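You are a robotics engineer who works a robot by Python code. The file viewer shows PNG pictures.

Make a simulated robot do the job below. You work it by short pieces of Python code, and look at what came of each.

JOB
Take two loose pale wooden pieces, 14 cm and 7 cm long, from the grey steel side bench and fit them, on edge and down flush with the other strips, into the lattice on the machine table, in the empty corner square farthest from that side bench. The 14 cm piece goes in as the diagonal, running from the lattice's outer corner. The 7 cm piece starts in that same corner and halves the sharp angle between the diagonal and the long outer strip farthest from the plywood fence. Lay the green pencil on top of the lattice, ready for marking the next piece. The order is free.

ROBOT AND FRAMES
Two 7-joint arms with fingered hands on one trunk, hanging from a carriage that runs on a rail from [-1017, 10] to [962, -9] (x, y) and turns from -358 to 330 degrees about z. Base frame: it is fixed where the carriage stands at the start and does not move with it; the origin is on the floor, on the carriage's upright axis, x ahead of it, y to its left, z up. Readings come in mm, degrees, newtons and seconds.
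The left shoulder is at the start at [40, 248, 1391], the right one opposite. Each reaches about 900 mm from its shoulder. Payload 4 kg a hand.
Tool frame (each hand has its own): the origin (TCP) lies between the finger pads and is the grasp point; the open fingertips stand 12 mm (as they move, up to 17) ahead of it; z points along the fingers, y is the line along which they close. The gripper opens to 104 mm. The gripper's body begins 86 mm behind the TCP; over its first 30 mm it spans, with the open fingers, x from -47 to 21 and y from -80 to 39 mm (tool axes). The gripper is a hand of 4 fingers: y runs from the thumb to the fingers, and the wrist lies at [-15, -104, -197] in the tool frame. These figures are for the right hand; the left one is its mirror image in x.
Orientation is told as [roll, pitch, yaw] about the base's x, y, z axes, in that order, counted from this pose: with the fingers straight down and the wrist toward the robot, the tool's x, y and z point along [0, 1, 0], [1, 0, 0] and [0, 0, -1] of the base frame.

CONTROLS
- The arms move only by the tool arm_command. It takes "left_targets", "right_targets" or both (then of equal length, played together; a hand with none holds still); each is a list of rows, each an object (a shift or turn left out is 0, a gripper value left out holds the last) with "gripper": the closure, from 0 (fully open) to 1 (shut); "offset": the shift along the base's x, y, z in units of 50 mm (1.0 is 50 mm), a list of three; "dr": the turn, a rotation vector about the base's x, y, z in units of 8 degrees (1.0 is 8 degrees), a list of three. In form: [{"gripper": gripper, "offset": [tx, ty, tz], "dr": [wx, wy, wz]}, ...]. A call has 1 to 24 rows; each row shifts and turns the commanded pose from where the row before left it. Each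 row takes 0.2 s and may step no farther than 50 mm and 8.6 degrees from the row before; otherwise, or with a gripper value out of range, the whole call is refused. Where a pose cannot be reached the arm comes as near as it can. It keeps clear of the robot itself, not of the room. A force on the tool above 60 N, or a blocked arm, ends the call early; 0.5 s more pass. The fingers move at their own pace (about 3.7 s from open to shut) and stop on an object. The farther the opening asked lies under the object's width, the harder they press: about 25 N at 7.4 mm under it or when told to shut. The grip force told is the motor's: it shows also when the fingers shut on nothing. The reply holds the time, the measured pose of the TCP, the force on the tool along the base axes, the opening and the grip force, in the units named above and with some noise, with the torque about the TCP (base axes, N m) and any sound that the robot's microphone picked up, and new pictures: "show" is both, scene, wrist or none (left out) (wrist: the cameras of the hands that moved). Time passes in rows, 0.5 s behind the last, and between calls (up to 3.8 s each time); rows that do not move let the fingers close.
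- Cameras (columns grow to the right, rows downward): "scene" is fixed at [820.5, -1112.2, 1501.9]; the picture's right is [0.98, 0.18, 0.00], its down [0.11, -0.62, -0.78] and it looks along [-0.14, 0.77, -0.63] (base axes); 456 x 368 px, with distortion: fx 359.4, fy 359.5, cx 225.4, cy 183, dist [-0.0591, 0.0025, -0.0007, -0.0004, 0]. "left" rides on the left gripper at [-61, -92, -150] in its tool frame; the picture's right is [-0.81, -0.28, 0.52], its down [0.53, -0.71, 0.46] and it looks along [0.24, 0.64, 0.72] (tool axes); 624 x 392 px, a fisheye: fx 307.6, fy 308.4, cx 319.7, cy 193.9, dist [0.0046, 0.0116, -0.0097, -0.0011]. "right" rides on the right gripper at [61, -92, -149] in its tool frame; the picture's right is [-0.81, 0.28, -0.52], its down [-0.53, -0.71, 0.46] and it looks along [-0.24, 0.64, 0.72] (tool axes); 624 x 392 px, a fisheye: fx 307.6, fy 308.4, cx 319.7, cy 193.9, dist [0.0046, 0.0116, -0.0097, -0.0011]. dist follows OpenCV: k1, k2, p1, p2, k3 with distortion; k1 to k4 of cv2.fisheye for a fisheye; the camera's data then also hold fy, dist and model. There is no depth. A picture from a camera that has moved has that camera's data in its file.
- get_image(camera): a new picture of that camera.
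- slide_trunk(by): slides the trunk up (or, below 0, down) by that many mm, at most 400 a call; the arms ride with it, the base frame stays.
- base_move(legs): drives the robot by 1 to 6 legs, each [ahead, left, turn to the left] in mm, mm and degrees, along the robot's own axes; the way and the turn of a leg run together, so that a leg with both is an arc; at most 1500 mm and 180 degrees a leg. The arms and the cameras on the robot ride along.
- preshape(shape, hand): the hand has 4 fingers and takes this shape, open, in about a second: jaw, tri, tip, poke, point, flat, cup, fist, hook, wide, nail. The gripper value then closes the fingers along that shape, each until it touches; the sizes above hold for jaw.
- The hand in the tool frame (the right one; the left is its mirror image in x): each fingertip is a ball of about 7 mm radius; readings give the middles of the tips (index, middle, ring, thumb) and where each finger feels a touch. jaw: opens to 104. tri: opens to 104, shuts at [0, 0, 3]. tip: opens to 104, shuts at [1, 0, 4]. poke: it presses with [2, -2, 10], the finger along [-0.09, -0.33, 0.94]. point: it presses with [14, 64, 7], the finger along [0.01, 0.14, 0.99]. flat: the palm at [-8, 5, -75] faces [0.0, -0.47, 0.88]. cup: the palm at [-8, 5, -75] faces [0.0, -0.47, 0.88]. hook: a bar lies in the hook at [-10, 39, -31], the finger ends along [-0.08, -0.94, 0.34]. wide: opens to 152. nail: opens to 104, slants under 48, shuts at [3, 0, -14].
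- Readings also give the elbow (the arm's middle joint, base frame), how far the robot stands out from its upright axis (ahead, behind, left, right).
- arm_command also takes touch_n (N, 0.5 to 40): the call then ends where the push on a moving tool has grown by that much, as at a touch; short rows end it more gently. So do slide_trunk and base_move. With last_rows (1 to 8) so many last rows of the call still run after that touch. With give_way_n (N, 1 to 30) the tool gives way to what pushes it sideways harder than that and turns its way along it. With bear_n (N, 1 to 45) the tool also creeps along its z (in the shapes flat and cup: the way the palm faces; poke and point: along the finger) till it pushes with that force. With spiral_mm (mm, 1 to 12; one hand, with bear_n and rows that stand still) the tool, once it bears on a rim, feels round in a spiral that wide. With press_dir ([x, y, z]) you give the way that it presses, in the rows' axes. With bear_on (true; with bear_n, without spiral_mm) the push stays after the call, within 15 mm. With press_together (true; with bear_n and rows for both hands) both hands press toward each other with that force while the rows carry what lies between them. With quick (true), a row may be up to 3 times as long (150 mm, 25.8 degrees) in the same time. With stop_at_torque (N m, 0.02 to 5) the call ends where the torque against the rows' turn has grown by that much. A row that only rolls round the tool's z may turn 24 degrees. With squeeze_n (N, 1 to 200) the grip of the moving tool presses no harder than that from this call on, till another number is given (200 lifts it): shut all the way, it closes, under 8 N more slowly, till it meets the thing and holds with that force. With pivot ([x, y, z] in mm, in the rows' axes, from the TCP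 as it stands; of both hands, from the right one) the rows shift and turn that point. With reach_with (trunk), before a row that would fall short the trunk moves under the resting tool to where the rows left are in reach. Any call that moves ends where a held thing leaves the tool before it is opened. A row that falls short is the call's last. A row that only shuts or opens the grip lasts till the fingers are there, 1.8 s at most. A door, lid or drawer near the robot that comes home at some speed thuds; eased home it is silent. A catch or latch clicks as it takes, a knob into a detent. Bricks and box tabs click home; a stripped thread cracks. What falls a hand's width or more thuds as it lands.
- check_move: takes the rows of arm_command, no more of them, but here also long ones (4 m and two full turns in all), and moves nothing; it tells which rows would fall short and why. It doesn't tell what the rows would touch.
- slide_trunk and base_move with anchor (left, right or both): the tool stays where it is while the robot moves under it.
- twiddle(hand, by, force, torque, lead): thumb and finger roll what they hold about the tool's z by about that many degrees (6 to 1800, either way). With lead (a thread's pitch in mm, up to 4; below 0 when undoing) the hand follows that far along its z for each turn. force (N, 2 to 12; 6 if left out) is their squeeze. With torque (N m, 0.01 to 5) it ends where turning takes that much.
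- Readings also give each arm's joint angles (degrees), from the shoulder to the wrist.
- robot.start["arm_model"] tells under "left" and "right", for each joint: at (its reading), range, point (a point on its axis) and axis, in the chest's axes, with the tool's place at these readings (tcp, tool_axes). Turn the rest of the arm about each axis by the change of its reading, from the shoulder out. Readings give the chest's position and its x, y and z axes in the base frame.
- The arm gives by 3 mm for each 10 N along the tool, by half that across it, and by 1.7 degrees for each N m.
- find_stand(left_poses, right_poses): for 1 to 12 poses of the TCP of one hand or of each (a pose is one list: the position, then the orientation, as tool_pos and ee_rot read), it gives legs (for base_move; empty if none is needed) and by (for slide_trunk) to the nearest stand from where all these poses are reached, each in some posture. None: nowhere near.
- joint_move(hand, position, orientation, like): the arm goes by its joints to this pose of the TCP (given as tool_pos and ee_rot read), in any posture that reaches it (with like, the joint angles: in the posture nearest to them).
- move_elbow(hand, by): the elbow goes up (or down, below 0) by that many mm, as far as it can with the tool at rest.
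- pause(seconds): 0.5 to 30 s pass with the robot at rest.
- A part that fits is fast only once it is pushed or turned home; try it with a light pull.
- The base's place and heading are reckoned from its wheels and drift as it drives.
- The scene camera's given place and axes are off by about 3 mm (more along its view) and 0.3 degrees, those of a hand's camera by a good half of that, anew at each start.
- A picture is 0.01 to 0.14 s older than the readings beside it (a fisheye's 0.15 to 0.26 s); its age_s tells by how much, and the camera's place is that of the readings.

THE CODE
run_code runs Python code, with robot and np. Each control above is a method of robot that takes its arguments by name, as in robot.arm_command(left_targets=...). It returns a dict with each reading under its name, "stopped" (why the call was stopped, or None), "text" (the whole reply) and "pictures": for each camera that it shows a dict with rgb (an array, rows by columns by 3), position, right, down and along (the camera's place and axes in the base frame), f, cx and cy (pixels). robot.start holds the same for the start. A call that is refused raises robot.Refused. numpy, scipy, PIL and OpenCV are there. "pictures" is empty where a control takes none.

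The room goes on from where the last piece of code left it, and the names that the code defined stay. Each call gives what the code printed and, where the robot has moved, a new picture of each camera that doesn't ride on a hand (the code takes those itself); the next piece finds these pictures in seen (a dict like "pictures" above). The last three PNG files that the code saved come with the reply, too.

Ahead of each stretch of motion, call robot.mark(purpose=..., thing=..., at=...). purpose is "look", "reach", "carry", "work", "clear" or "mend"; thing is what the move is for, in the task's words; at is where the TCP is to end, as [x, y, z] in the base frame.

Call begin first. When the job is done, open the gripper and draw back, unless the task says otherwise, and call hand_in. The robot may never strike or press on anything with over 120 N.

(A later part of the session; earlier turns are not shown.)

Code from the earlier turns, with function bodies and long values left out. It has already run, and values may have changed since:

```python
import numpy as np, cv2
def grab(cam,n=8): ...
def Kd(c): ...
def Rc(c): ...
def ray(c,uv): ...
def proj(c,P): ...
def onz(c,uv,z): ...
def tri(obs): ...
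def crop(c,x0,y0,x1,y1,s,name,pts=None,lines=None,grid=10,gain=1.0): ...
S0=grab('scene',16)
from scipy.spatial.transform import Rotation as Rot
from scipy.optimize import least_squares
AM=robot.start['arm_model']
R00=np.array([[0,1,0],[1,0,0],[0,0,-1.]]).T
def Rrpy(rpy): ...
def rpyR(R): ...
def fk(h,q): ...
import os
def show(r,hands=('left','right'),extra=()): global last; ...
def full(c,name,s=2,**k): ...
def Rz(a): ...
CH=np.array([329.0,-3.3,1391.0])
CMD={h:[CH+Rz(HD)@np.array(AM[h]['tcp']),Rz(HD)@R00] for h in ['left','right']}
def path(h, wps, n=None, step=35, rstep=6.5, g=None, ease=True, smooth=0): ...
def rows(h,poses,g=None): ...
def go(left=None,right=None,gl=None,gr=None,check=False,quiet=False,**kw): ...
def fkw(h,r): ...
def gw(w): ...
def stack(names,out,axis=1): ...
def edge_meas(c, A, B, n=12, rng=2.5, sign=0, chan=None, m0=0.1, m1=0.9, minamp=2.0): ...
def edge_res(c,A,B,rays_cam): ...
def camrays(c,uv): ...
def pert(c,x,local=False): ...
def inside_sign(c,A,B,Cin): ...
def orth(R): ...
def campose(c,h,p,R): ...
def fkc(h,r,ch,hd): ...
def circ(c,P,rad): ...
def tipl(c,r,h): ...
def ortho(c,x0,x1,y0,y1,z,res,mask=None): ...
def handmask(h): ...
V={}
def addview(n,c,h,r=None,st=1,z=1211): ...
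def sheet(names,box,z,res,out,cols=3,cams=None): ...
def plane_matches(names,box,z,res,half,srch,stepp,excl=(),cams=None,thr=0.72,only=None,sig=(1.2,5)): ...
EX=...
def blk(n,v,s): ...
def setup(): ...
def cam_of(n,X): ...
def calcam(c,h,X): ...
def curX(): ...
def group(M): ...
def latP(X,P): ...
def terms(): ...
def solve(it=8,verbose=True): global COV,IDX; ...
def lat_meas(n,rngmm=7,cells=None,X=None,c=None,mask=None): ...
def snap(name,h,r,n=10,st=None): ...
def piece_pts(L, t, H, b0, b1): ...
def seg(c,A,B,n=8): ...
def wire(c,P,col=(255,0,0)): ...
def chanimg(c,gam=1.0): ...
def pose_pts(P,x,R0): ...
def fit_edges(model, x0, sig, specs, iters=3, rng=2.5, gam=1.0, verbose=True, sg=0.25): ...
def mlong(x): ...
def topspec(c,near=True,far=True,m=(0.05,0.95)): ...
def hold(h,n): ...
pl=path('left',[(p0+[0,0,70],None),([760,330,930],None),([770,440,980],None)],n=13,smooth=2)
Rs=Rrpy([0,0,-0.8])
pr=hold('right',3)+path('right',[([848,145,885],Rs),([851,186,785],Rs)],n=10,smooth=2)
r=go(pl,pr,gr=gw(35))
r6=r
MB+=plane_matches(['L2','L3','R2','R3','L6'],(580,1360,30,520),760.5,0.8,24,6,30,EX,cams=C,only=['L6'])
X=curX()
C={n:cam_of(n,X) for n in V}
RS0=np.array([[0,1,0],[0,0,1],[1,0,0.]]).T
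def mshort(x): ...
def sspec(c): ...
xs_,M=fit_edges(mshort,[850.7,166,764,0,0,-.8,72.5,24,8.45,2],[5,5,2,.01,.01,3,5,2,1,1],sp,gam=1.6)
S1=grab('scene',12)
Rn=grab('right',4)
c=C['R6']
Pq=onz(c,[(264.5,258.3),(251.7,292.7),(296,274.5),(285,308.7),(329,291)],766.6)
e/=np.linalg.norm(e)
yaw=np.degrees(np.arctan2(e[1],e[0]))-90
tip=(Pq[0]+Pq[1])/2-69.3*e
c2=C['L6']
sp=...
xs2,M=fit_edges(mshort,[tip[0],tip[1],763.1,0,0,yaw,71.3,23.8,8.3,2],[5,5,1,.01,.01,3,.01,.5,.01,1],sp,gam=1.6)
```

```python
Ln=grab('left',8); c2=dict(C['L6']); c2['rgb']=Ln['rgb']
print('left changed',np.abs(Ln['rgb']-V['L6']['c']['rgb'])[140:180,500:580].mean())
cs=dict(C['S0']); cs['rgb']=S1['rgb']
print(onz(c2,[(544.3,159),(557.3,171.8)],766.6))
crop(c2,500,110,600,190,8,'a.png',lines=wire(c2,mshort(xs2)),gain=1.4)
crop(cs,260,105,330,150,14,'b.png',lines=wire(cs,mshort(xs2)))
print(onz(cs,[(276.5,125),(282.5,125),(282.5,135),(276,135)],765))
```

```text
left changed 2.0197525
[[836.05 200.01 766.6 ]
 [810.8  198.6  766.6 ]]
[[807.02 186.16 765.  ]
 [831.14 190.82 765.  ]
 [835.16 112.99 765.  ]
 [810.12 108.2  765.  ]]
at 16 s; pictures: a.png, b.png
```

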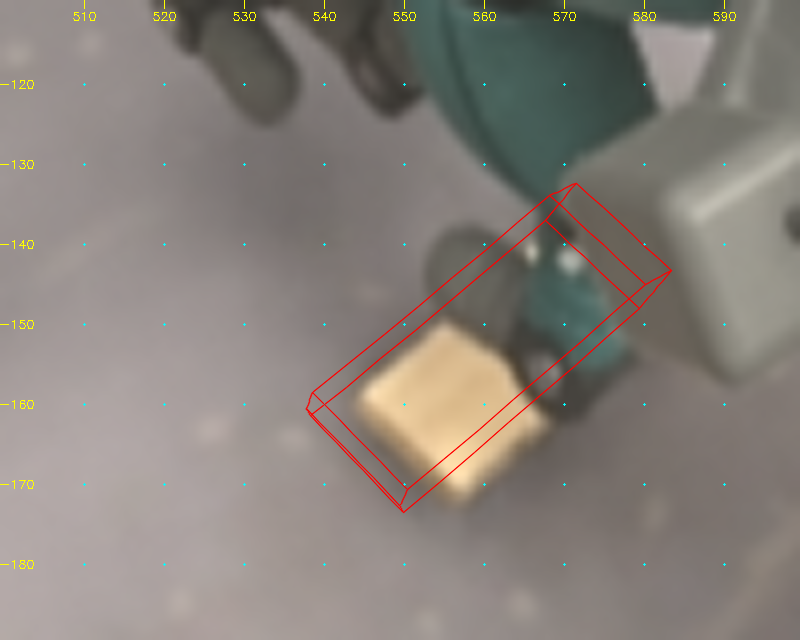

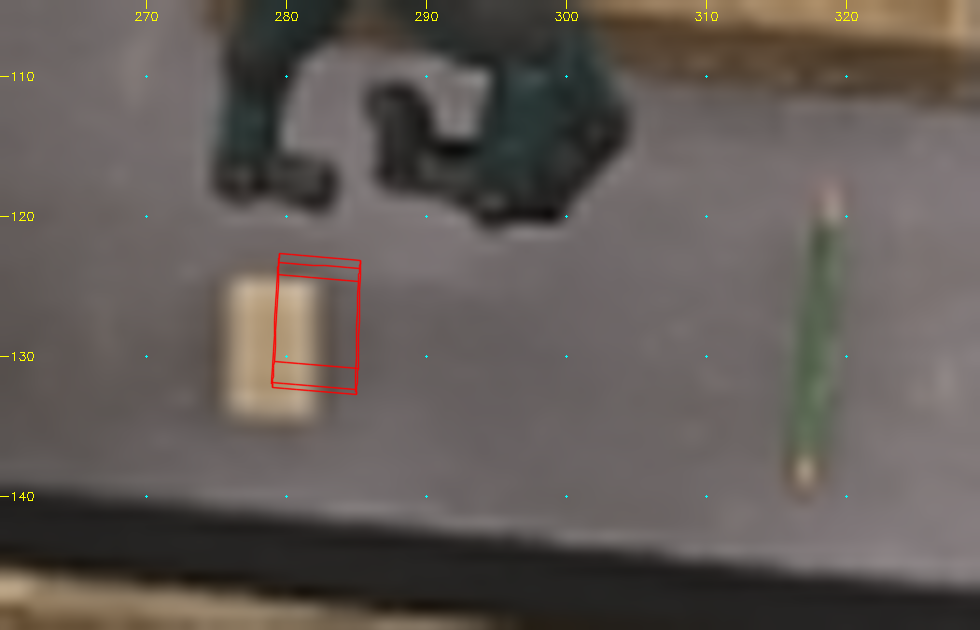

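```python
print(Ln['age_s'],Rn['age_s'],S1['age_s'])
r=robot.pause(seconds=1.0); show(r)
def withimg(c,cam,n=10):
    o=dict(c); o['rgb']=grab(cam,n)['rgb']; return o
cs=withimg(C['S0'],'scene'); c2=withimg(C['L6'],'left'); c=withimg(C['R6'],'right')
crop(cs,250,105,330,155,14,'a.png')
crop(c2,520,110,624,200,8,'b.png',gain=1.4)
crop(c,235,250,365,392,7,'c.png',gain=1.5)
```

```text
0.165 0.234 0.077
t 17.1 stopped: None
left pos [770.4, 441.9, 982.8] rot [0.1, 0.0, -0.4] F [0.2, 0.0, -0.5] T [0.04, 0.0, 0.01] w 1.1 g 12.1
   tips [[-9.2, 7.2, 3.9], [9.0, 7.1, 4.2], [25.0, -3.5, -65.8], [0.3, -10.5, 2.2]] q [-5.4, 44.0, 26.0, 125.0, 49.8, -89.6, 7.3] elb [373.1, 479.8, 985.6]
right pos [850.9, 185.5, 785.0] rot [-0.1, -0.1, -0.5] F [-1.3, -0.2, 0.2] T [0.02, 0.02, -0.01] w 34.5 g 0.1
   tips [[2.2, 25.3, -13.0], [-8.6, -4.0, -46.4], [-25.3, -7.1, -55.3], [1.6, -26.4, -15.0]] q [57.3, -10.8, -87.9, 62.7, 20.3, -75.8, 83.2] elb [636.2, -158.9, 1044.2]
left_mean force [0.17, 0.11, -0.13]
left_touch [[-9.7, 2.6, 4.4], [8.6, 1.9, 4.4], None, [0.0, -4.9, 2.7]]
right_mean force [0.08, 0.04, 0.27]
base [329.3, -2.8, 0.5] chest [330.6, -3.7, 1212.0]
at 17 s; pictures: scene, a.png, b.png, c.png
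```

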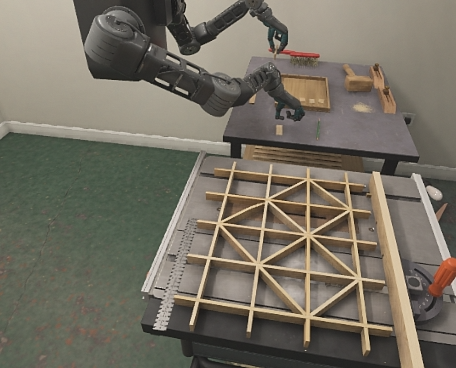

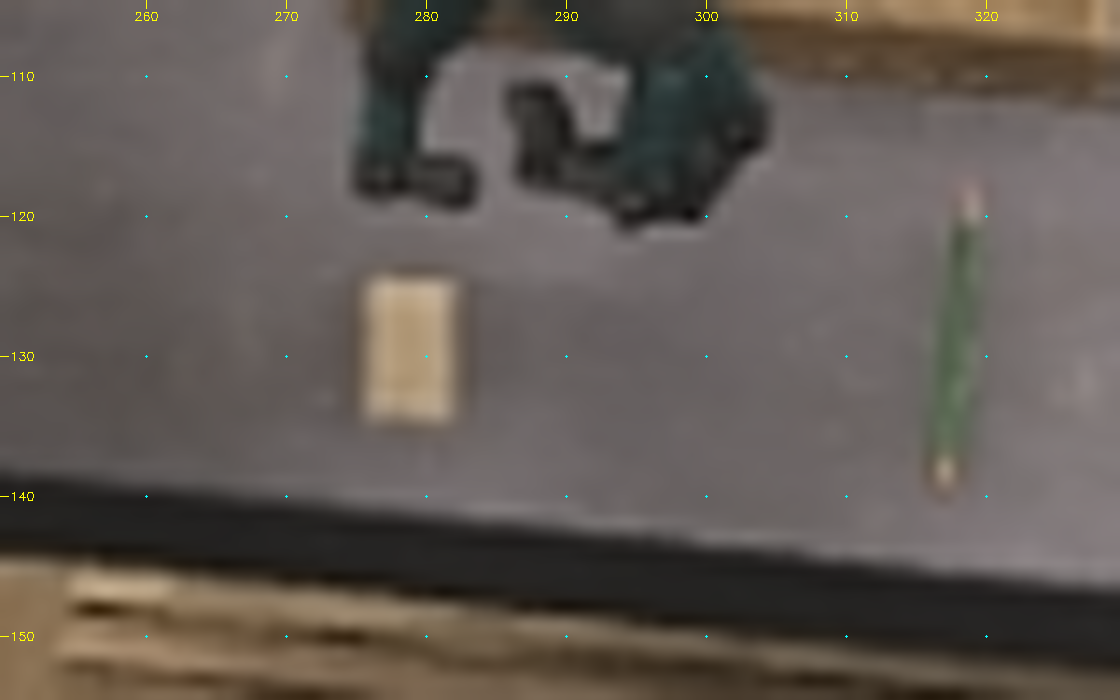

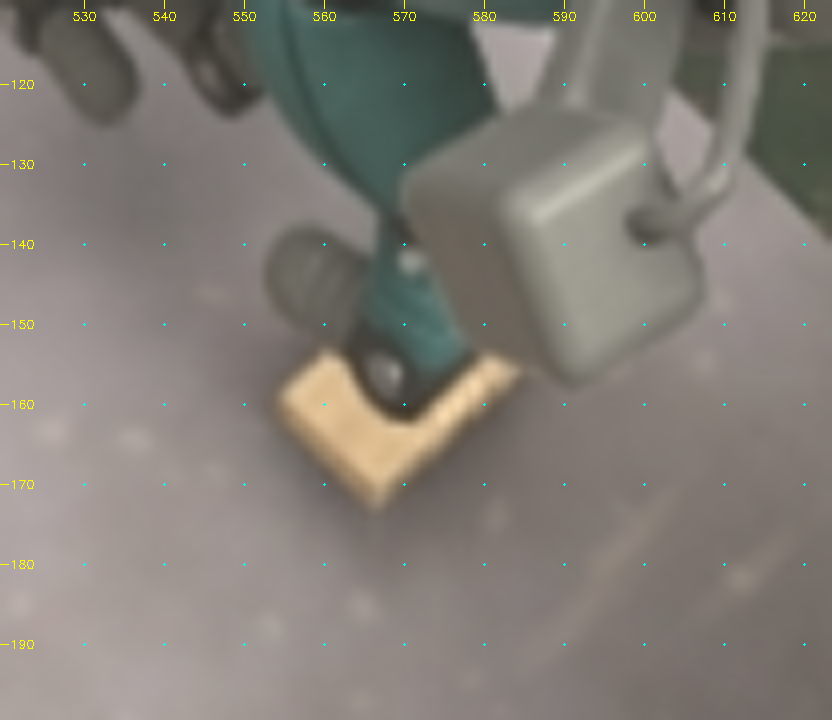

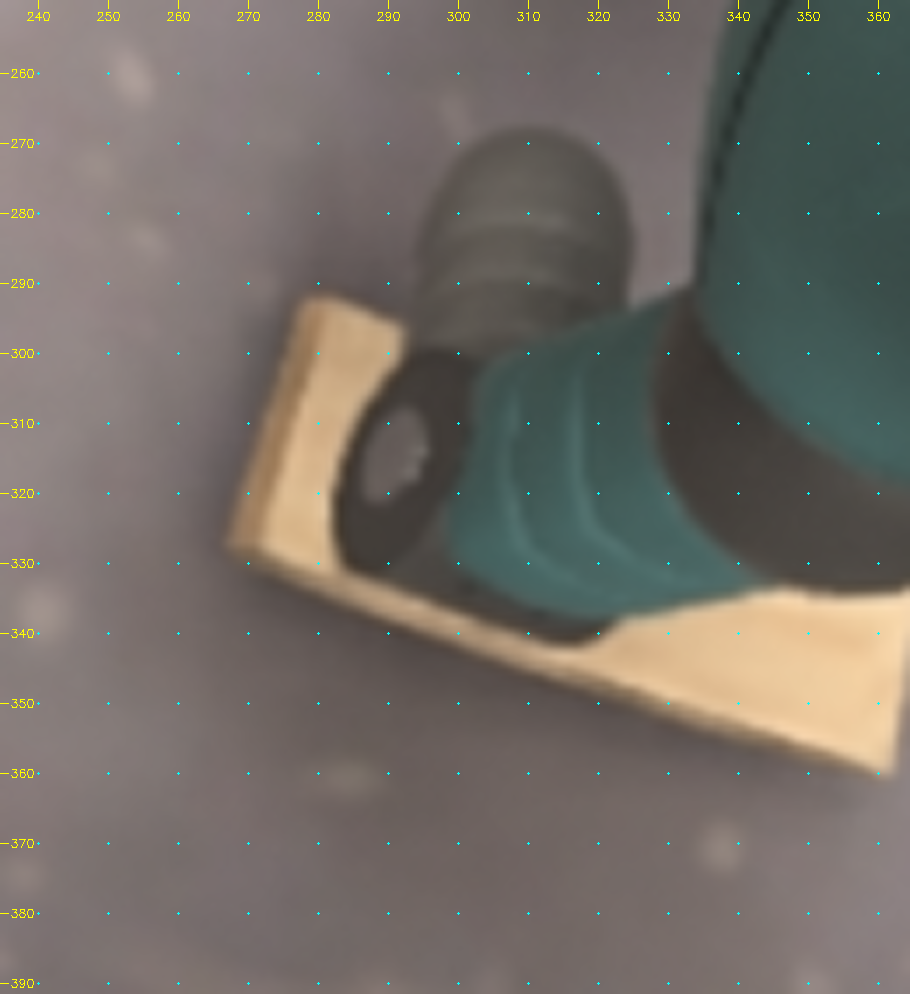

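```python
Pq=onz(c,[(282,291.5),(272,328)],766.6); Pt=onz(c,(362,360.5),763.1); print(Pq,Pt, onz(c2,[(553.5,159.7),(566.5,171.8)],766.6))
e=Pq[1]-Pt; e[2]=0; e/=np.linalg.norm(e); yaw=np.degrees(np.arctan2(e[1],e[0]))-90; tip=(Pq[0]+Pq[1])/2-69.5*e
sp=[(c,1,2,8,.05,.4,8),(c,1,2,8,.9,.96,2),(c,7,8,1,.9,.96,2),(c,2,8,1,.2,.8,6),(c,3,9,1,.2,.8,6,[2,0,-2]),(c,0,6,1,.1,.6,5),(c,0,1,7,.3,.7,3),(c2,1,2,8,.5,.95,6),(c2,7,8,1,.85,.95,2),(c2,2,8,1,.2,.8,5)]
xs2,M=fit_edges(mshort,[tip[0],tip[1],763.1,0,0,yaw,71.3,23.8,8.3,1.4],[5,5,1,.01,.01,3,1,.5,.01,1],sp,gam=1.6)
print('shift',mshort(xs2)[[0,3,6,9]].mean(0)-mshort(xs_)[[0,3,6,9]].mean(0))
crop(c,255,270,385,380,7,'a.png',gain=1.5,lines=wire(c,mshort(xs2)))
```

```text
[[827.47 188.12 766.6 ]
 [803.78 186.   766.6 ]] [807.92 115.38 763.1 ] [[827.3  190.49 766.6 ]
 [803.   188.38 766.6 ]]
fit [820.75 114.13 759.84  -0.     0.     3.5   73.4   24.26   8.3    1.3 ] 
 +- [0.45 0.98 1.29 0.01 0.01 0.13 0.56 0.22 0.01 0.11]
[(1, 2, 8, -0.03), (1, 2, 2, 0.05), (7, 8, 2, -0.01), (2, 8, 6, 0.07), (3, 9, 6, -0.0), (0, 6, 5, 0.01), (0, 1, 3, 0.06), (1, 2, 6, -0.06), (7, 8, 2, 0.09), (2, 8, 5, -0.25)]
shift [-33.75 -51.73  -3.28]
at 17 s; pictures: a.png
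```

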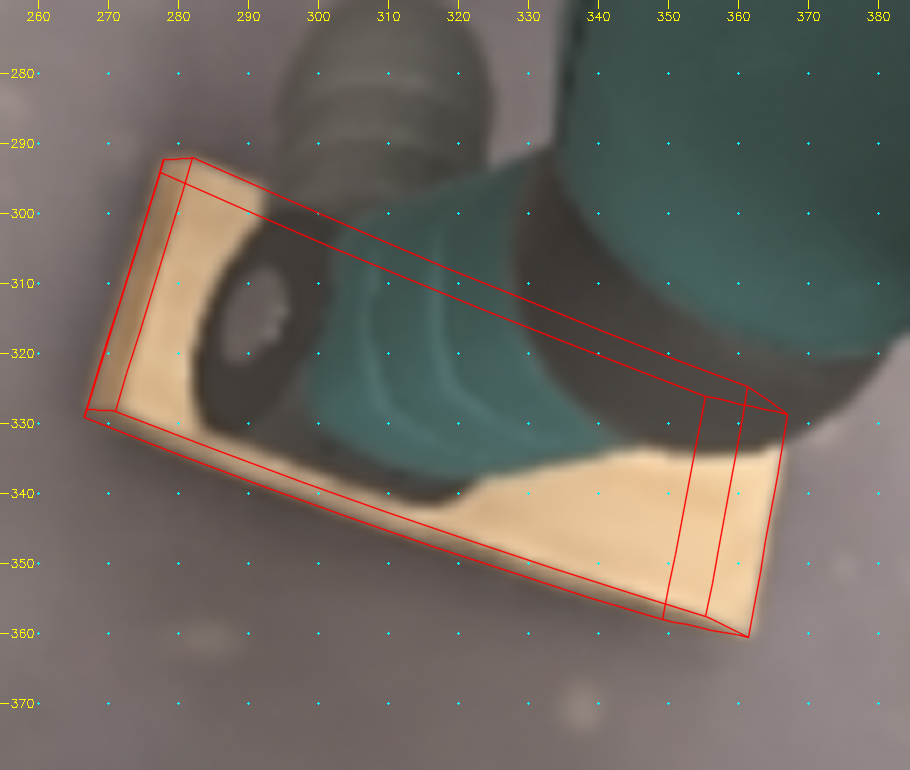

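```python
robot.mark(purpose='reach',thing='7 cm wooden piece',at=[819,136,754])
Rs=Rrpy([0,0,3.3])
pr=path('right',[([821,138.5,772],Rs),([819.2,135.6,757.5],Rs)],n=5)
r=go(right=pr)
c=snap('R7','right',r); print(c['tp'],rpyR(c['tR']))
xs2[:3]=[819.8,116.1,763.1]; xs2[6:8]=[72.3,23.9]
crop(c,220,160,380,310,7,'a.png',gain=1.5,lines=wire(c,mshort(xs2))+tipl(c,r,'right'))
```

```text
t 18.4 stopped: None
right pos [820.5, 131.3, 758.8] rot [0.0, -0.2, 3.3] F [0.1, -0.4, 0.2] T [-0.02, 0.03, 0.02] w 34.5 g 0.1
   tips [[2.2, 25.3, -13.0], [-8.6, -4.0, -46.4], [-25.3, -7.1, -55.3], [1.6, -26.4, -15.0]] q [53.7, 1.2, -90.1, 78.5, 17.1, -76.1, 84.2] elb [633.9, -224.3, 1015.7]
left_touch [[-9.0, 2.2, 4.6], [8.9, 3.2, 4.3], None, [0.1, -3.6, 3.5]]
right joints allow a turn about the tool's z of [50.0, -130.0]
base [329.3, -2.8, 0.5] chest [330.6, -3.7, 1212.0]
right cmd [819.2 135.6 757.5] [0.  0.  3.3] fk [819.91 133.13 757.51] [ 0.04 -0.14  3.3 ]
[819.52 134.33 758.33] [ 0.23 -0.12  3.43]
at 18 s; pictures: scene, a.png
```

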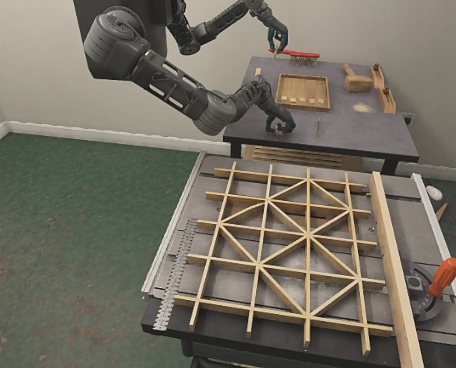

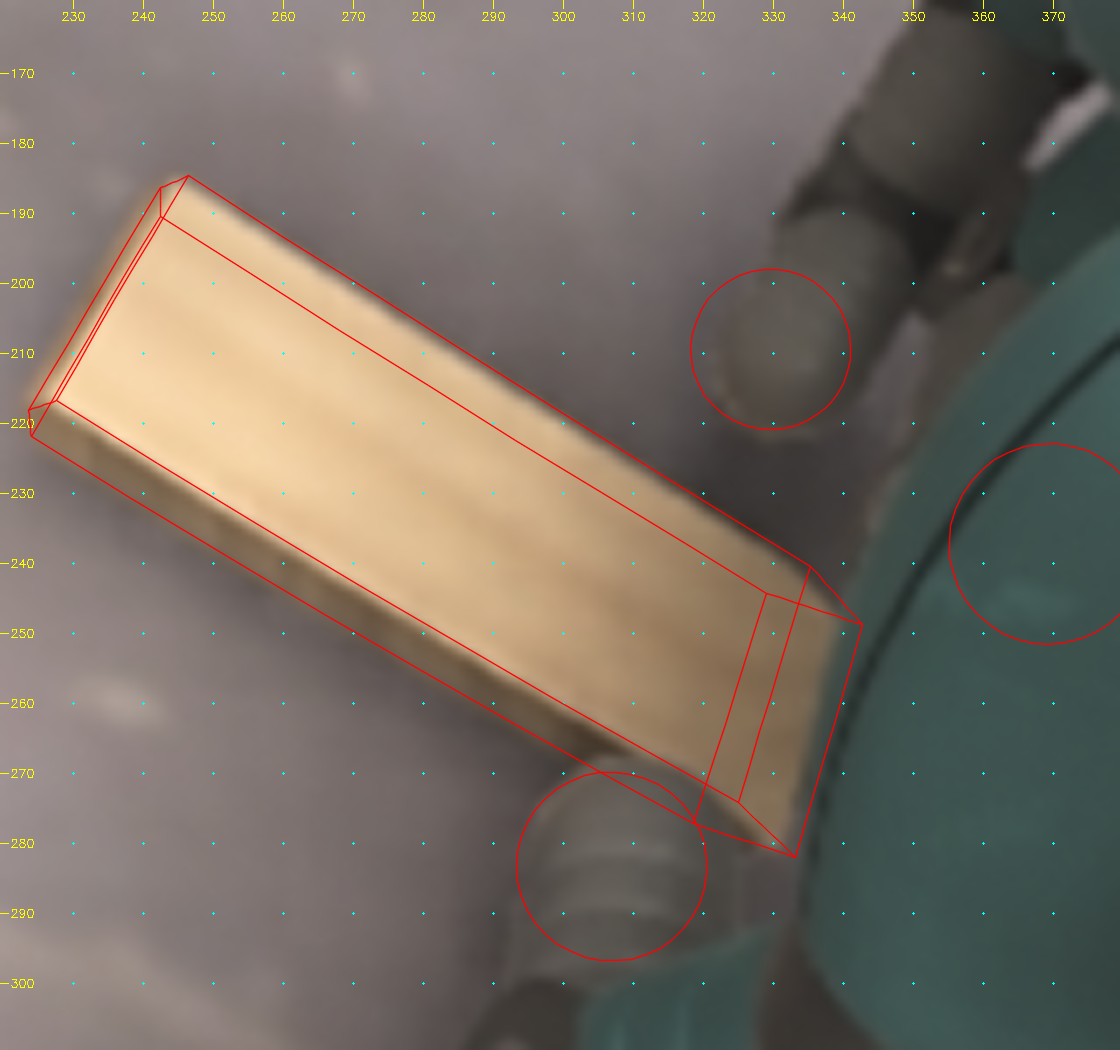

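```python
r=go(right=hold('right',4),bear_n=3)
r=go(right=hold('right',5),gr=1.0,bear_n=3,squeeze_n=5)
c=snap('R8','right',r); print(c['tp'],rpyR(c['tR']))
crop(c,210,150,380,310,7,'a.png',gain=1.5,lines=wire(c,mshort(xs2))+tipl(c,r,'right'))
c2=withimg(C['L6'],'left'); crop(c2,520,80,624,200,8,'b.png',gain=1.4)
```

```text
t 19.6 stopped: None
right pos [820.1, 133.2, 754.3] rot [0.0, -0.2, 3.3] F [-0.5, 0.1, 1.3] T [0.02, -0.03, -0.02] w 34.6 g 0.0
   tips [[1.9, 24.0, -14.8], [-8.6, -4.0, -46.4], [-25.3, -7.1, -55.3], [1.6, -26.4, -15.0]] q [53.4, 1.1, -90.3, 77.8, 16.7, -75.5, 84.3] elb [633.1, -223.7, 1020.9]
left_mean force [0.0, 0.07, 0.06]
left_touch [[-9.3, 1.9, 4.0], [9.1, 3.2, 4.1], None, [-0.1, -4.2, 3.6]]
right_mean force [0.25, -0.13, 0.41]
right_touch [[5.1, 20.8, -5.7], None, None, None]
right joints allow a turn about the tool's z of [50.0, -130.0]
base [329.3, -2.8, 0.5] chest [330.7, -3.7, 1212.1]
right cmd [820.1 133.2 754.3] [ 0.  -0.2  3.3] fk [821.03 132.33 752.79] [-0.01 -0.26  3.27]
t 21.8 stopped: None
right pos [821.3, 133.5, 753.5] rot [0.1, -0.2, 3.3] F [-0.9, 0.3, 3.4] T [0.02, -0.04, 0.03] w 19.1 g 4.7
   tips [[3.0, 15.7, -14.0], [-7.4, -2.7, -56.9], [-24.9, -5.1, -63.1], [3.0, -19.4, -14.7]] q [53.3, 1.0, -90.3, 77.7, 16.7, -75.4, 84.3] elb [632.6, -222.2, 1016.9]
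left_mean force [0.01, 0.08, 0.15]
left_touch [[-9.1, 2.0, 4.2], [8.9, 1.9, 3.3], None, [-1.3, -4.6, 2.9]]
right_mean force [-0.84, -0.16, 3.5]
right_touch [[1.6, 11.1, -9.8], None, None, [2.1, -13.3, -12.1]]
right joints allow a turn about the tool's z of [50.0, -130.0]
base [329.3, -2.8, 0.5] chest [330.7, -3.7, 1212.0]
right cmd [821.3 133.5 753.5] [ 0.1 -0.2  3.3] fk [820.19 133.28 752.07] [ 0.07 -0.17  3.33]
[819.79 134.49 752.89] [ 0.26 -0.15  3.46]
at 22 s; pictures: scene, a.png, b.png
```

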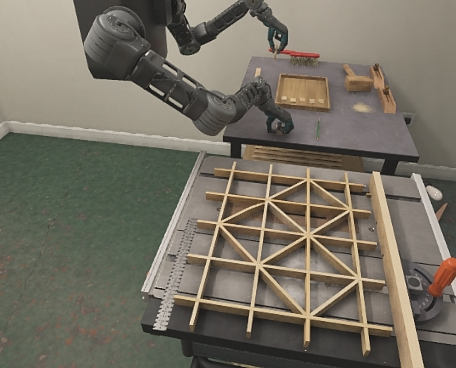

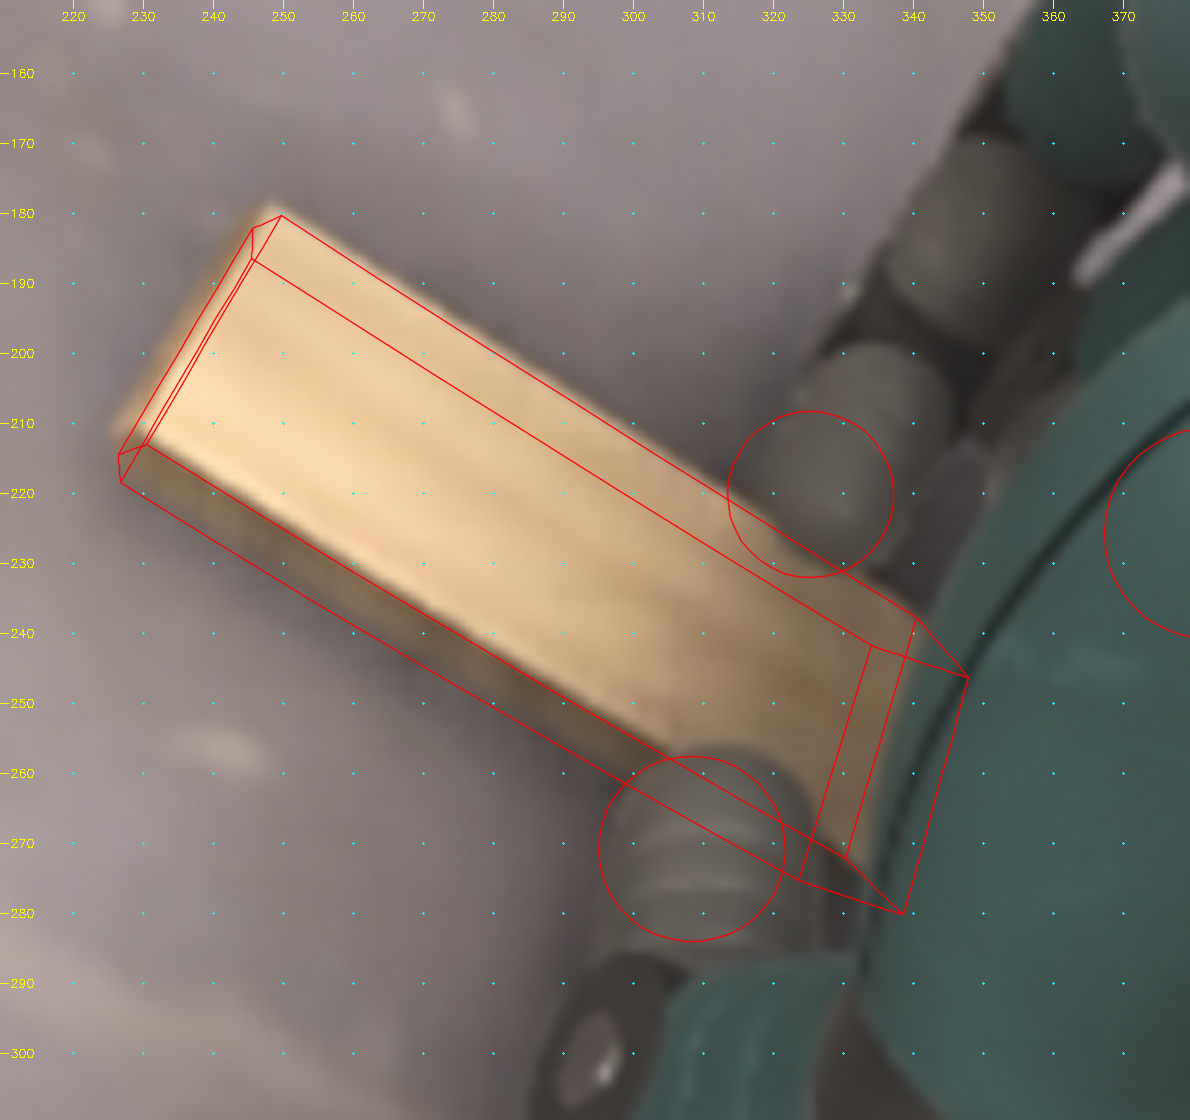

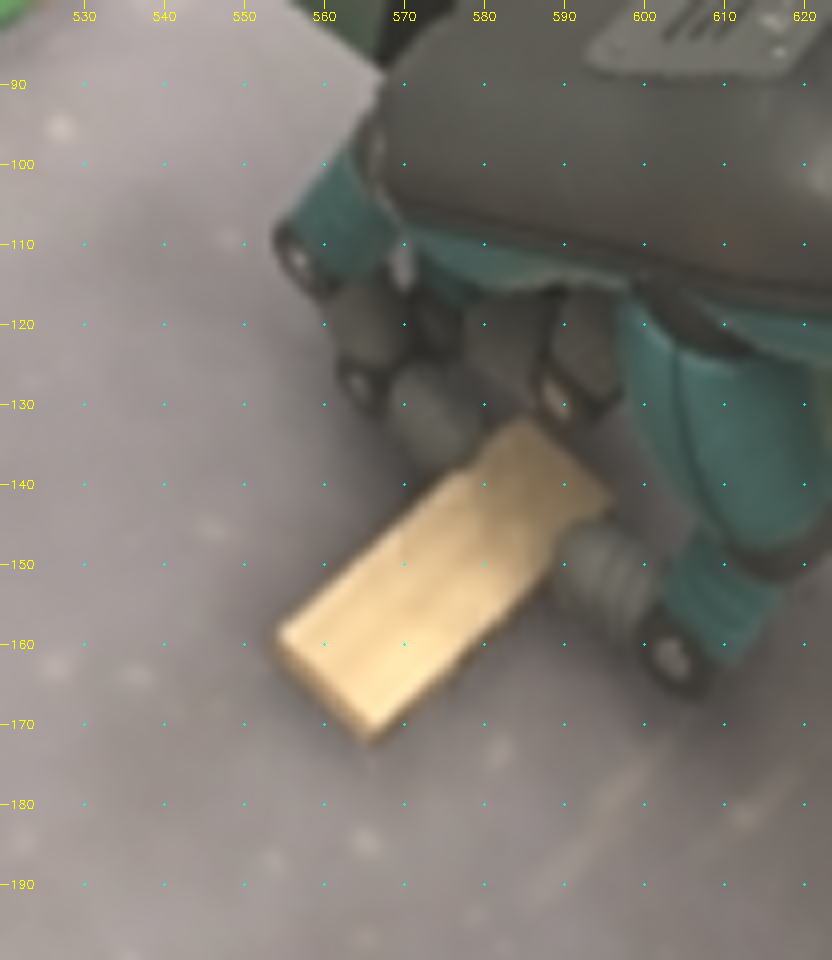

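```python
robot.mark(purpose='carry',thing='7 cm wooden piece',at=[821,133,794])
r=go(right=path('right',[(CMD['right'][0]+[0,0,40],None)],n=5,ease=False))
c=snap('R9','right',r); print(c['tp'],rpyR(c['tR'])); r9=r
c8=cam_of('R8',curX())
Ptool=(mshort(xs2)-c8['tp'])@c8['tR']
crop(c,210,150,380,310,7,'a.png',gain=1.2,lines=wire(c,Ptool@c['tR'].T+c['tp'])+tipl(c,r,'right'))
c2=withimg(C['L6'],'left'); crop(c2,520,60,624,190,8,'b.png',gain=1.2,lines=wire(c2,Ptool@c['tR'].T+c['tp']))
```

```text
t 23.3 stopped: None
right pos [819.9, 133.7, 791.3] rot [0.0, -0.1, 3.3] F [0.5, -0.7, 0.4] T [-0.01, -0.01, -0.01] w 18.2 g 5.6
   tips [[3.4, 15.3, -13.4], [-7.4, -2.7, -56.9], [-25.2, -4.6, -63.5], [2.4, -18.1, -14.4]] q [55.2, 2.1, -87.7, 82.7, 18.5, -80.1, 82.6] elb [639.5, -231.5, 1025.5]
left_touch [[-9.1, 2.7, 3.8], [8.6, 2.7, 3.9], None, [-1.3, -5.2, 2.7]]
right_touch [[0.7, 10.8, -11.1], None, None, [2.7, -12.4, -12.4]]
right joints allow a turn about the tool's z of [60.0, -140.0]
base [329.3, -2.8, 0.5] chest [330.6, -3.6, 1212.0]
right cmd [821.3 133.5 793.5] [ 0.1 -0.2  3.3] fk [819.75 133.23 790.58] [-0.01 -0.15  3.33]
[819.35 134.37 791.42] [ 0.18 -0.14  3.47]
at 23 s; pictures: scene, a.png, b.png
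```

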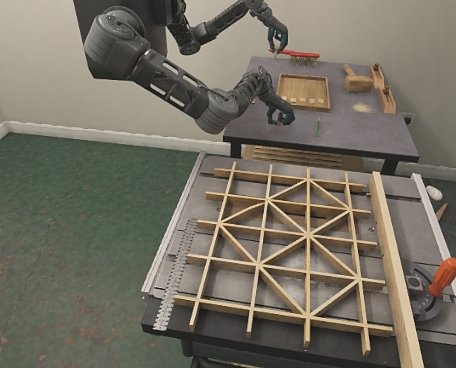

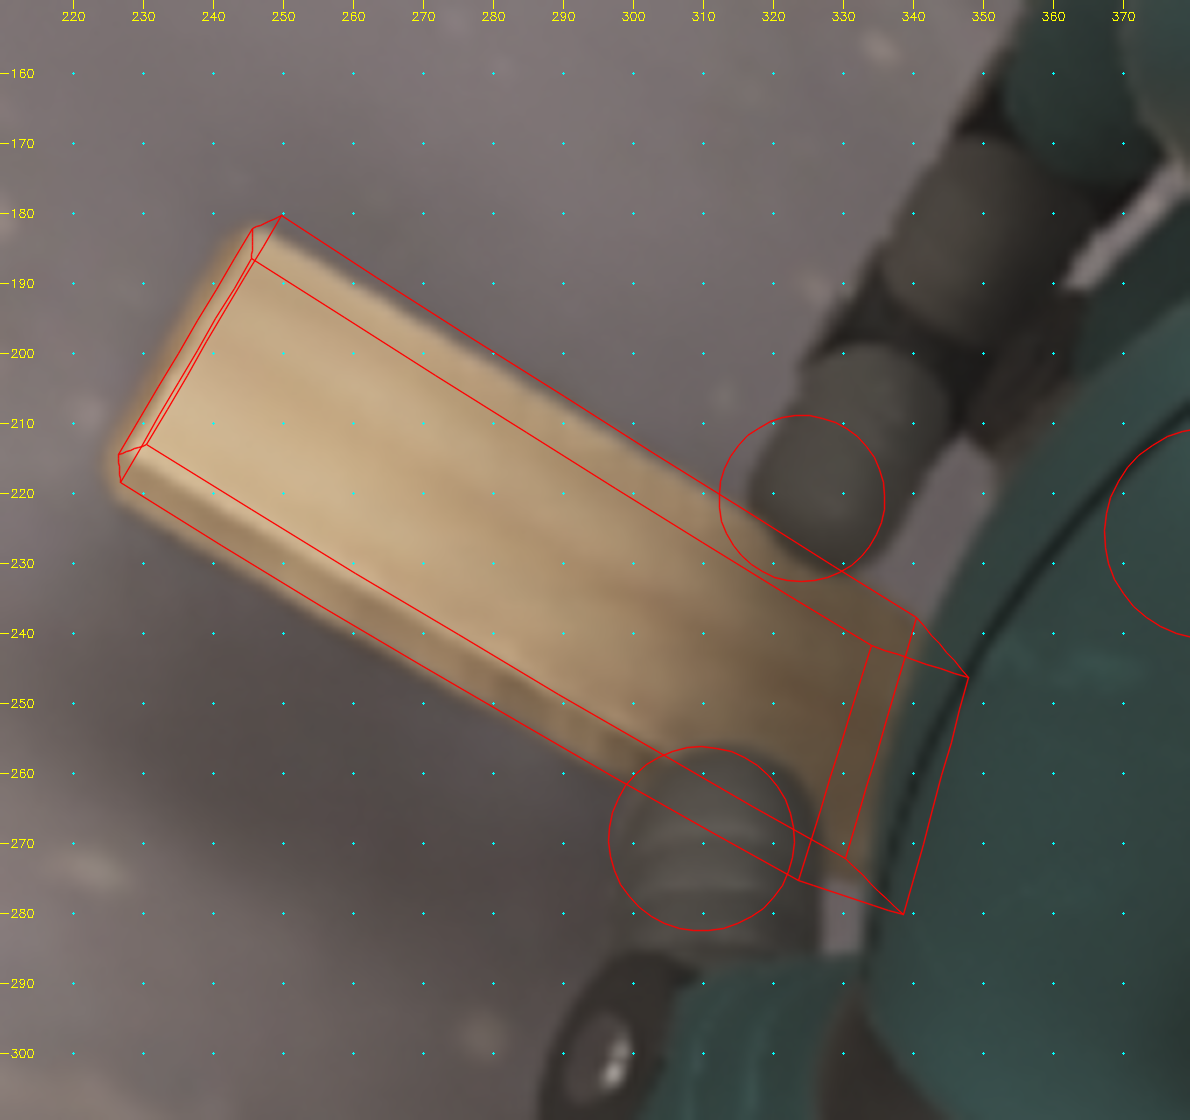

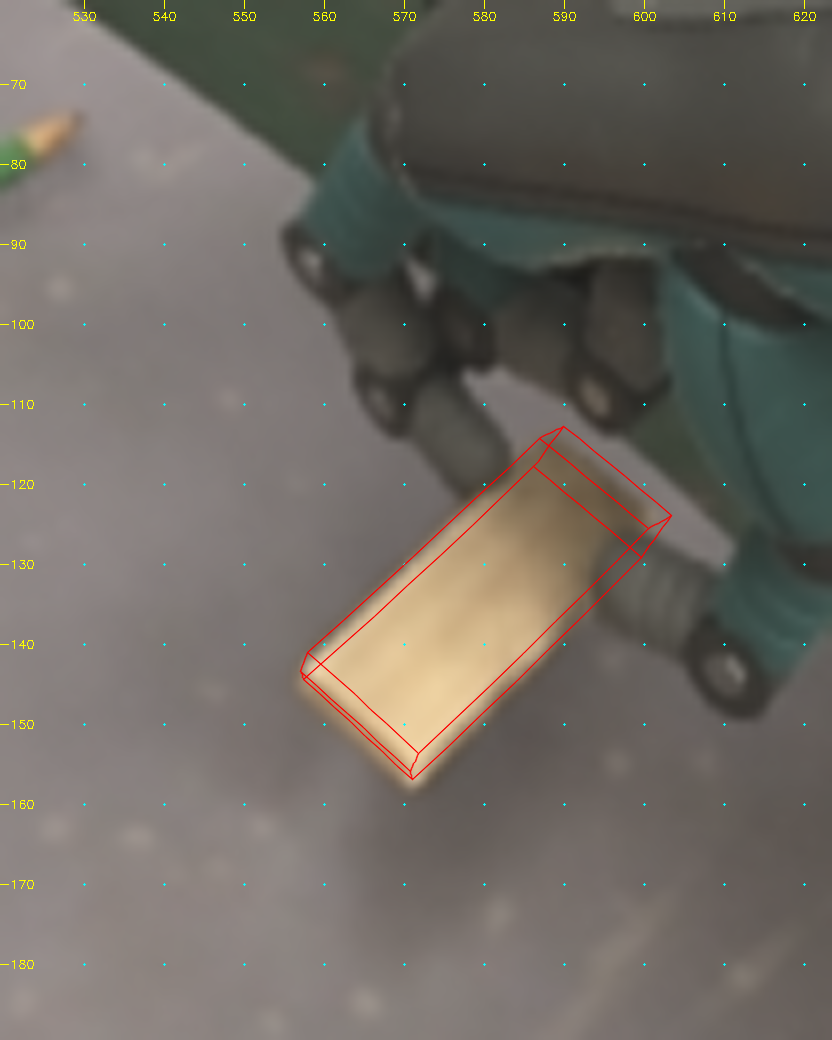

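```python
def ik(h,p,R,q0,wreg=0.02):
    rg=np.array(AM[h]['range']); q0=np.clip(q0,rg[:,0]+3.1,rg[:,1]-3.1)
    def f(q):
        a,B,pts=fk(h,q); lim=np.clip(20-np.minimum(q-rg[:,0],rg[:,1]-q),0,None)
        return np.r_[a-p,np.degrees(Rot.from_matrix(B@R.T).as_rotvec())*4,wreg*(q-q0),0.05*lim]
    s=least_squares(f,q0,bounds=(rg[:,0]+3,rg[:,1]-3),max_nfev=60); a,B,pts=fk(h,s.x)
    return s.x,np.linalg.norm(s.fun[:6]),pts,np.minimum(s.x-rg[:,0],rg[:,1]-s.x).min()
def ikw(h,p,R,q0,hd,ch=None):
    ch=CH if ch is None else np.array(ch); Z=Rz(hd); q,e,pts,m=ik(h,Z.T@(np.array(p)-ch),Z.T@R,np.array(q0,float)); return q,e,pts@Z.T+ch,m
qL=last['left_joint angles'];qR=last['right_joint angles']
for hd in (-70,-80,-90):
    for p,y in (([755.5,-676,877],-45),([731,-664,882],-22.5)):
        q,e,pts,m=ikw('left',p,Rrpy([0,0,y]),qL,hd); print(hd,y,q.round(),round(e,1),pts[3].round(),round(m))
def Rhp(yaw,pitch,roll=0): return Rz(yaw)@Rot.from_euler('x',roll,degrees=True).as_matrix()@Rot.from_euler('y',-pitch,degrees=True).as_matrix()@R00
hd=-85
for P in ([700,-450,1050],[620,-450,1050]):
  for yaw in (-22.5,-45,-70):
    for pl_,pr_ in ((0,90),(-20,70),(90,0),(70,-20)):
        a=ikw('left',P,Rhp(yaw,pl_),qL,hd); b=ikw('right',P,Rhp(yaw,pr_),qR,hd)
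        print(P,yaw,pl_,'L',a[0].round(),round(a[1]),round(a[3]),a[2][3].round(),'R',b[0].round(),round(b[1]),round(b[3]),b[2][3].round())
```

```text
-70 -45 [ 60.  -3. -21.  37.  -8. -67.  44.] 0.1 [ 651. -241. 1072.] 20
-70 -22.5 [ 65.  -7. -28.  29. -12. -78.  71.] 0.1 [ 627. -258. 1099.] 16
-80 -45 [ 47.  10. -15.  59.  -7. -77.  43.] 0.0 [ 671. -244. 1016.] 33
-80 -22.5 [ 51.   6. -20.  55. -16. -89.  67.] 0.0 [ 648. -261. 1029.] 26
-90 -45 [ 37.  21.  -8.  74.  -3. -83.  44.] 0.0 [ 691. -250.  986.] 32
-90 -22.5 [ 40.  17. -12.  71. -13. -96.  66.] 0.0 [ 665. -269.  993.] 19
[700, -450, 1050] -22.5 0 L [  32.  -20.    9.  123.  -60. -112.   16.] 0 3 [ 491. -218.  967.] R [  75.  -12. -119.   67.  -76.  -69.  160.] 0 11 [ 206. -353. 1117.]
[700, -450, 1050] -22.5 -20 L [  68.   65.  -55.  114.   70. -112.  103.] 0 3 [ 876. -151. 1167.] R [  79.   -3. -109.   83.  -62.  -45.  143.] 0 20 [ 158. -374. 1139.]
[700, -450, 1050] -22.5 90 L [  10.   32.  -41.  111.  -99. -100.   74.] 0 15 [740. -82. 934.] R [ 95. -20. -90.  57.  84. -55.  18.] 3 3 [ 250. -345. 1235.]
[700, -450, 1050] -22.5 70 L [   9.   26.  -35.  121.  -84. -100.   64.] 0 15 [710. -85. 919.] R [ 97. -20. -90.  55.  92. -66.  15.] 56 3 [ 250. -344. 1247.]
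[700, -450, 1050] -45 0 L [  45.   61.  -34.  128.   43. -112.   79.] 0 3 [ 867. -137. 1109.] R [  70.  -17. -115.   69.  -62.  -78.  132.] 0 6 [ 230. -332. 1094.]
[700, -450, 1050] -45 -20 L [  53.   61.  -36.  115.   64. -112.   77.] 0 3 [ 868. -150. 1127.] R [  70.   -9. -103.   84.  -45.  -63.  112.] 0 14 [ 191. -350. 1094.]
[700, -450, 1050] -45 90 L [ -1.  43. -35. 122. -94. -86.  91.] 0 22 [789. -23. 961.] R [ 95. -20. -90.  63.  68. -63.  50.] 11 3 [ 250. -345. 1237.]
[700, -450, 1050] -45 70 L [ -3.  40. -30. 133. -72. -84.  76.] 0 11 [779. -19. 953.] R [ 97. -20. -90.  57.  85. -69.  40.] 55 3 [ 250. -344. 1247.]
[700, -450, 1050] -70 0 L [  25.   50.   -7.  130.   40. -106.   45.] 0 9 [ 837. -115. 1033.] R [ 44. -20. -90.  64. -85. -74. 105.] 20 3 [ 242. -257. 1000.]
[700, -450, 1050] -70 -20 L [  43.   55.  -23.  115.   60. -112.   48.] 0 3 [ 851. -153. 1088.] R [ 50. -20. -90.  74. -56. -76.  91.] 11 3 [ 244. -278. 1023.]
[700, -450, 1050] -70 90 L [-24.   1.   7. 126.  22.  27. -22.] 0 18 [582.  85. 903.] R [ 95. -20. -90.  68.  59. -74.  77.] 35 3 [ 250. -345. 1237.]
[700, -450, 1050] -70 70 L [-24. -11.  11. 139.  12.  -7. -17.] 0 5 [515.  73. 906.] R [ 97. -20. -90.  59.  81. -74.  66.] 59 3 [ 250. -344. 1249.]
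[620, -450, 1050] -22.5 0 L [ 103.   52.  -98.  123.   69. -112.  127.] 0 3 [ 835. -220. 1256.] R [  82.   -1. -125.   84.  -74.  -76.  158.] 0 14 [ 144. -379. 1149.]
[620, -450, 1050] -22.5 -20 L [  80.   57.  -69.  117.   75. -112.  116.] 0 3 [ 854. -197. 1186.] R [  72.   13. -102.   98.  -68.  -39.  137.] 0 35 [  68. -373. 1106.]
[620, -450, 1050] -22.5 90 L [  14.   22.  -48.  107. -106. -103.   68.] 0 12 [ 687. -107.  916.] R [ 75.  -8. -69.  78.  59. -74.  17.] 0 15 [ 186. -367. 1142.]
[620, -450, 1050] -22.5 70 L [  13.   15.  -43.  116.  -94. -102.   60.] 0 13 [ 649. -107.  904.] R [ 96. -20. -88.  52.  92. -77.  10.] 1 3 [ 250. -344. 1246.]
[620, -450, 1050] -45 0 L [  75.   58.  -67.  129.   52. -112.   98.] 0 3 [ 854. -192. 1170.] R [  76.   -5. -119.   87.  -61.  -85.  131.] 0 18 [ 165. -366. 1117.]
[620, -450, 1050] -45 -20 L [  67.   56.  -53.  118.   68. -112.   91.] 0 3 [ 850. -192. 1148.] R [  70.    5. -103.  101.  -47.  -65.  110.] 0 28 [ 114. -367. 1093.]
[620, -450, 1050] -45 90 L [   2.   30.  -42.  119. -103.  -84.   84.] 0 25 [729. -40. 922.] R [ 78. -10. -73.  81.  48. -80.  45.] 0 13 [ 196. -366. 1155.]
[620, -450, 1050] -45 70 L [  4.  29. -42. 130. -81. -88.  69.] 0 14 [724. -54. 920.] R [ 93. -20. -82.  55.  79. -83.  35.] 0 3 [ 250. -345. 1229.]
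[620, -450, 1050] -70 0 L [  36.   46.  -24.  133.   36. -112.   56.] 0 3 [ 816. -164. 1038.] R [  65.  -14. -112.   78.  -59.  -97.  108.] 0 9 [ 213. -329. 1069.]
[620, -450, 1050] -70 -20 L [  54.   51.  -38.  118.   63. -112.   62.] 0 3 [ 837. -190. 1104.] R [  68.  -10. -104.   91.  -39.  -94.   98.] 0 13 [ 198. -344. 1087.]
[620, -450, 1050] -70 90 L [-26.  -4.  -4. 127.  20.  29. -32.] 0 17 [543.  90. 907.] R [ 80. -16. -75.  77.  41. -93.  69.] 0 7 [ 227. -355. 1166.]
[620, -450, 1050] -70 70 L [-13.  44. -27. 140. -71. -62.  84.] 0 4 [791.  23. 967.] R [ 98. -20. -89.  56.  82. -84.  62.] 2 3 [ 250. -343. 1252.]
at 23 s; pictures: none, as the robot has not moved
```

```python
def hand_opt(hd,ch,sgn,qLi,qRi,xmin=670,seed=0):
    Z=Rz(hd); ch=np.array(ch,float); rgl=np.array(AM['left']['range']); rs=np.random.RandomState(seed)
    Rrel=Rot.from_euler('x',-90*sgn,degrees=True).as_matrix()
    def f(q):
        a,A,pa=fk('left',q[:7]); b,B,pb=fk('right',q[7:]); aw=Z@a+ch
        lim=np.r_[np.clip(28-np.minimum(q[:7]-rgl[:,0],rgl[:,1]-q[:7]),0,None),np.clip(28-np.minimum(q[7:]-rgl[:,0],rgl[:,1]-q[7:]),0,None)]
        return np.r_[(a-A[:,0]*40-b),4*np.degrees(Rot.from_matrix(A@Rrel@B.T).as_rotvec()),0.3*lim,0.03*(q[:7]-qLi),0.012*(q[7:]-qRi),0.2*max(0,xmin-aw[0]),0.2*max(0,980-aw[2]),0.1*max(0,1000-ch[2]-pa[3][2]),0.1*max(0,980-ch[2]-pb[5][2]),0.1*max(0,990-ch[2]-pa[5][2])]
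    s=least_squares(f,np.r_[qLi,qRi]+rs.randn(14)*20*(seed>0),max_nfev=150); q=s.x
    a,A,pa=fk('left',q[:7]); b,B,pb=fk('right',q[7:])
    print(hd,ch,sgn,'cost',round(s.cost,1),'P',(Z@a+ch).round(),'Lrpy',rpyR(Z@A).round(),'qL',q[:7].round(),'qR',q[7:].round(),'wristR',(Z@pb[5]+ch).round(),'elbL',(Z@pa[3]+ch).round())
    return q
qLi=np.array([51,6,-20,55,-16,-89,67.]); qRi=np.array(qR)
for hd,ch in ((-78,[329,-3.5,1211]),(-78,[329,-3.5,1261]),(-85,[450,-4,1211])):
    for sgn in (1,-1):
        for seed in (0,1): hand_opt(hd,ch,sgn,qLi,qRi,seed=seed)
```

```text
-78 [ 329.    -3.5 1211. ] 1 cost 2.3 P [ 670. -682. 1116.] Lrpy [-53.  19. -52.] qL [ 54.   7.   1.  76.  30. -88.  58.] qR [ 78.   4. -76.  55. -10.   6.  34.] wristR [ 459. -602. 1163.] elbL [ 680. -255. 1047.]
-78 [ 329.    -3.5 1211. ] 1 cost 2.3 P [ 670. -682. 1116.] Lrpy [-53.  19. -52.] qL [ 54.   7.   1.  76.  30. -88.  58.] qR [ 78.   4. -76.  55. -10.   6.  34.] wristR [ 459. -602. 1163.] elbL [ 680. -255. 1047.]
-78 [ 329.    -3.5 1211. ] -1 cost 5.3 P [ 670. -579. 1170.] Lrpy [165. -68. 157.] qL [ 48.  32. -65.  91. -93. -87.  86.] qR [ 95.   4. -80.  66.  69. -46.  32.] wristR [ 493. -532. 1310.] elbL [ 773. -177. 1025.]
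-78 [ 329.    -3.5 1211. ] -1 cost 5.3 P [ 670. -579. 1170.] Lrpy [165. -68. 157.] qL [ 48.  32. -65.  91. -93. -87.  86.] qR [ 95.   4. -80.  66.  69. -46.  32.] wristR [ 493. -532. 1310.] elbL [ 773. -177. 1025.]
-78 [ 329.    -3.5 1261. ] 1 cost 2.3 P [ 670. -682. 1166.] Lrpy [-53.  19. -52.] qL [ 54.   7.   1.  76.  30. -88.  58.] qR [ 78.   4. -76.  55. -10.   6.  34.] wristR [ 459. -602. 1213.] elbL [ 680. -255. 1097.]
-78 [ 329.    -3.5 1261. ] 1 cost 2.3 P [ 670. -682. 1166.] Lrpy [-53.  19. -52.] qL [ 54.   7.   1.  76.  30. -88.  58.] qR [ 78.   4. -76.  55. -10.   6.  34.] wristR [ 459. -602. 1213.] elbL [ 680. -255. 1097.]
-78 [ 329.    -3.5 1261. ] -1 cost 5.3 P [ 670. -579. 1220.] Lrpy [165. -68. 157.] qL [ 48.  32. -65.  91. -93. -87.  86.] qR [ 95.   4. -80.  66.  69. -46.  32.] wristR [ 493. -532. 1360.] elbL [ 773. -177. 1075.]
-78 [ 329.    -3.5 1261. ] -1 cost 5.3 P [ 670. -579. 1220.] Lrpy [165. -68. 157.] qL [ 48.  32. -65.  91. -93. -87.  86.] qR [ 95.   4. -80.  66.  69. -46.  32.] wristR [ 493. -532. 1360.] elbL [ 773. -177. 1075.]
-85 [ 450.   -4. 1211.] 1 cost 1.9 P [ 670. -718.  980.] Lrpy [-38.  30. -54.] qL [ 53.   5.  -5.  62.  25. -87.  58.] qR [ 64.   5. -71.  50.  -5.  12.  33.] wristR [ 469. -622. 1037.] elbL [ 749. -296. 1041.]
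-85 [ 450.   -4. 1211.] 1 cost 1.9 P [ 670. -718.  980.] Lrpy [-38.  30. -54.] qL [ 53.   5.  -5.  62.  25. -87.  58.] qR [ 64.   5. -71.  50.  -5.  12.  33.] wristR [ 469. -622. 1037.] elbL [ 749. -296. 1041.]
-85 [ 450.   -4. 1211.] -1 cost 4.5 P [ 670. -628. 1230.] Lrpy [  93.  -64. -157.] qL [ 44.  37. -49. 115. -58. -55.  56.] qR [ 97.   4. -70.  57.  82. -66.  41.] wristR [ 501. -587. 1382.] elbL [ 896. -209. 1029.]
-85 [ 450.   -4. 1211.] -1 cost 4.5 P [ 670. -628. 1230.] Lrpy [  93.  -64. -157.] qL [ 44.  37. -49. 115. -58. -55.  56.] qR [ 97.   4. -70.  57.  82. -66.  41.] wristR [ 501. -587. 1382.] elbL [ 896. -209. 1029.]
at 23 s; pictures: none, as the robot has not moved
```

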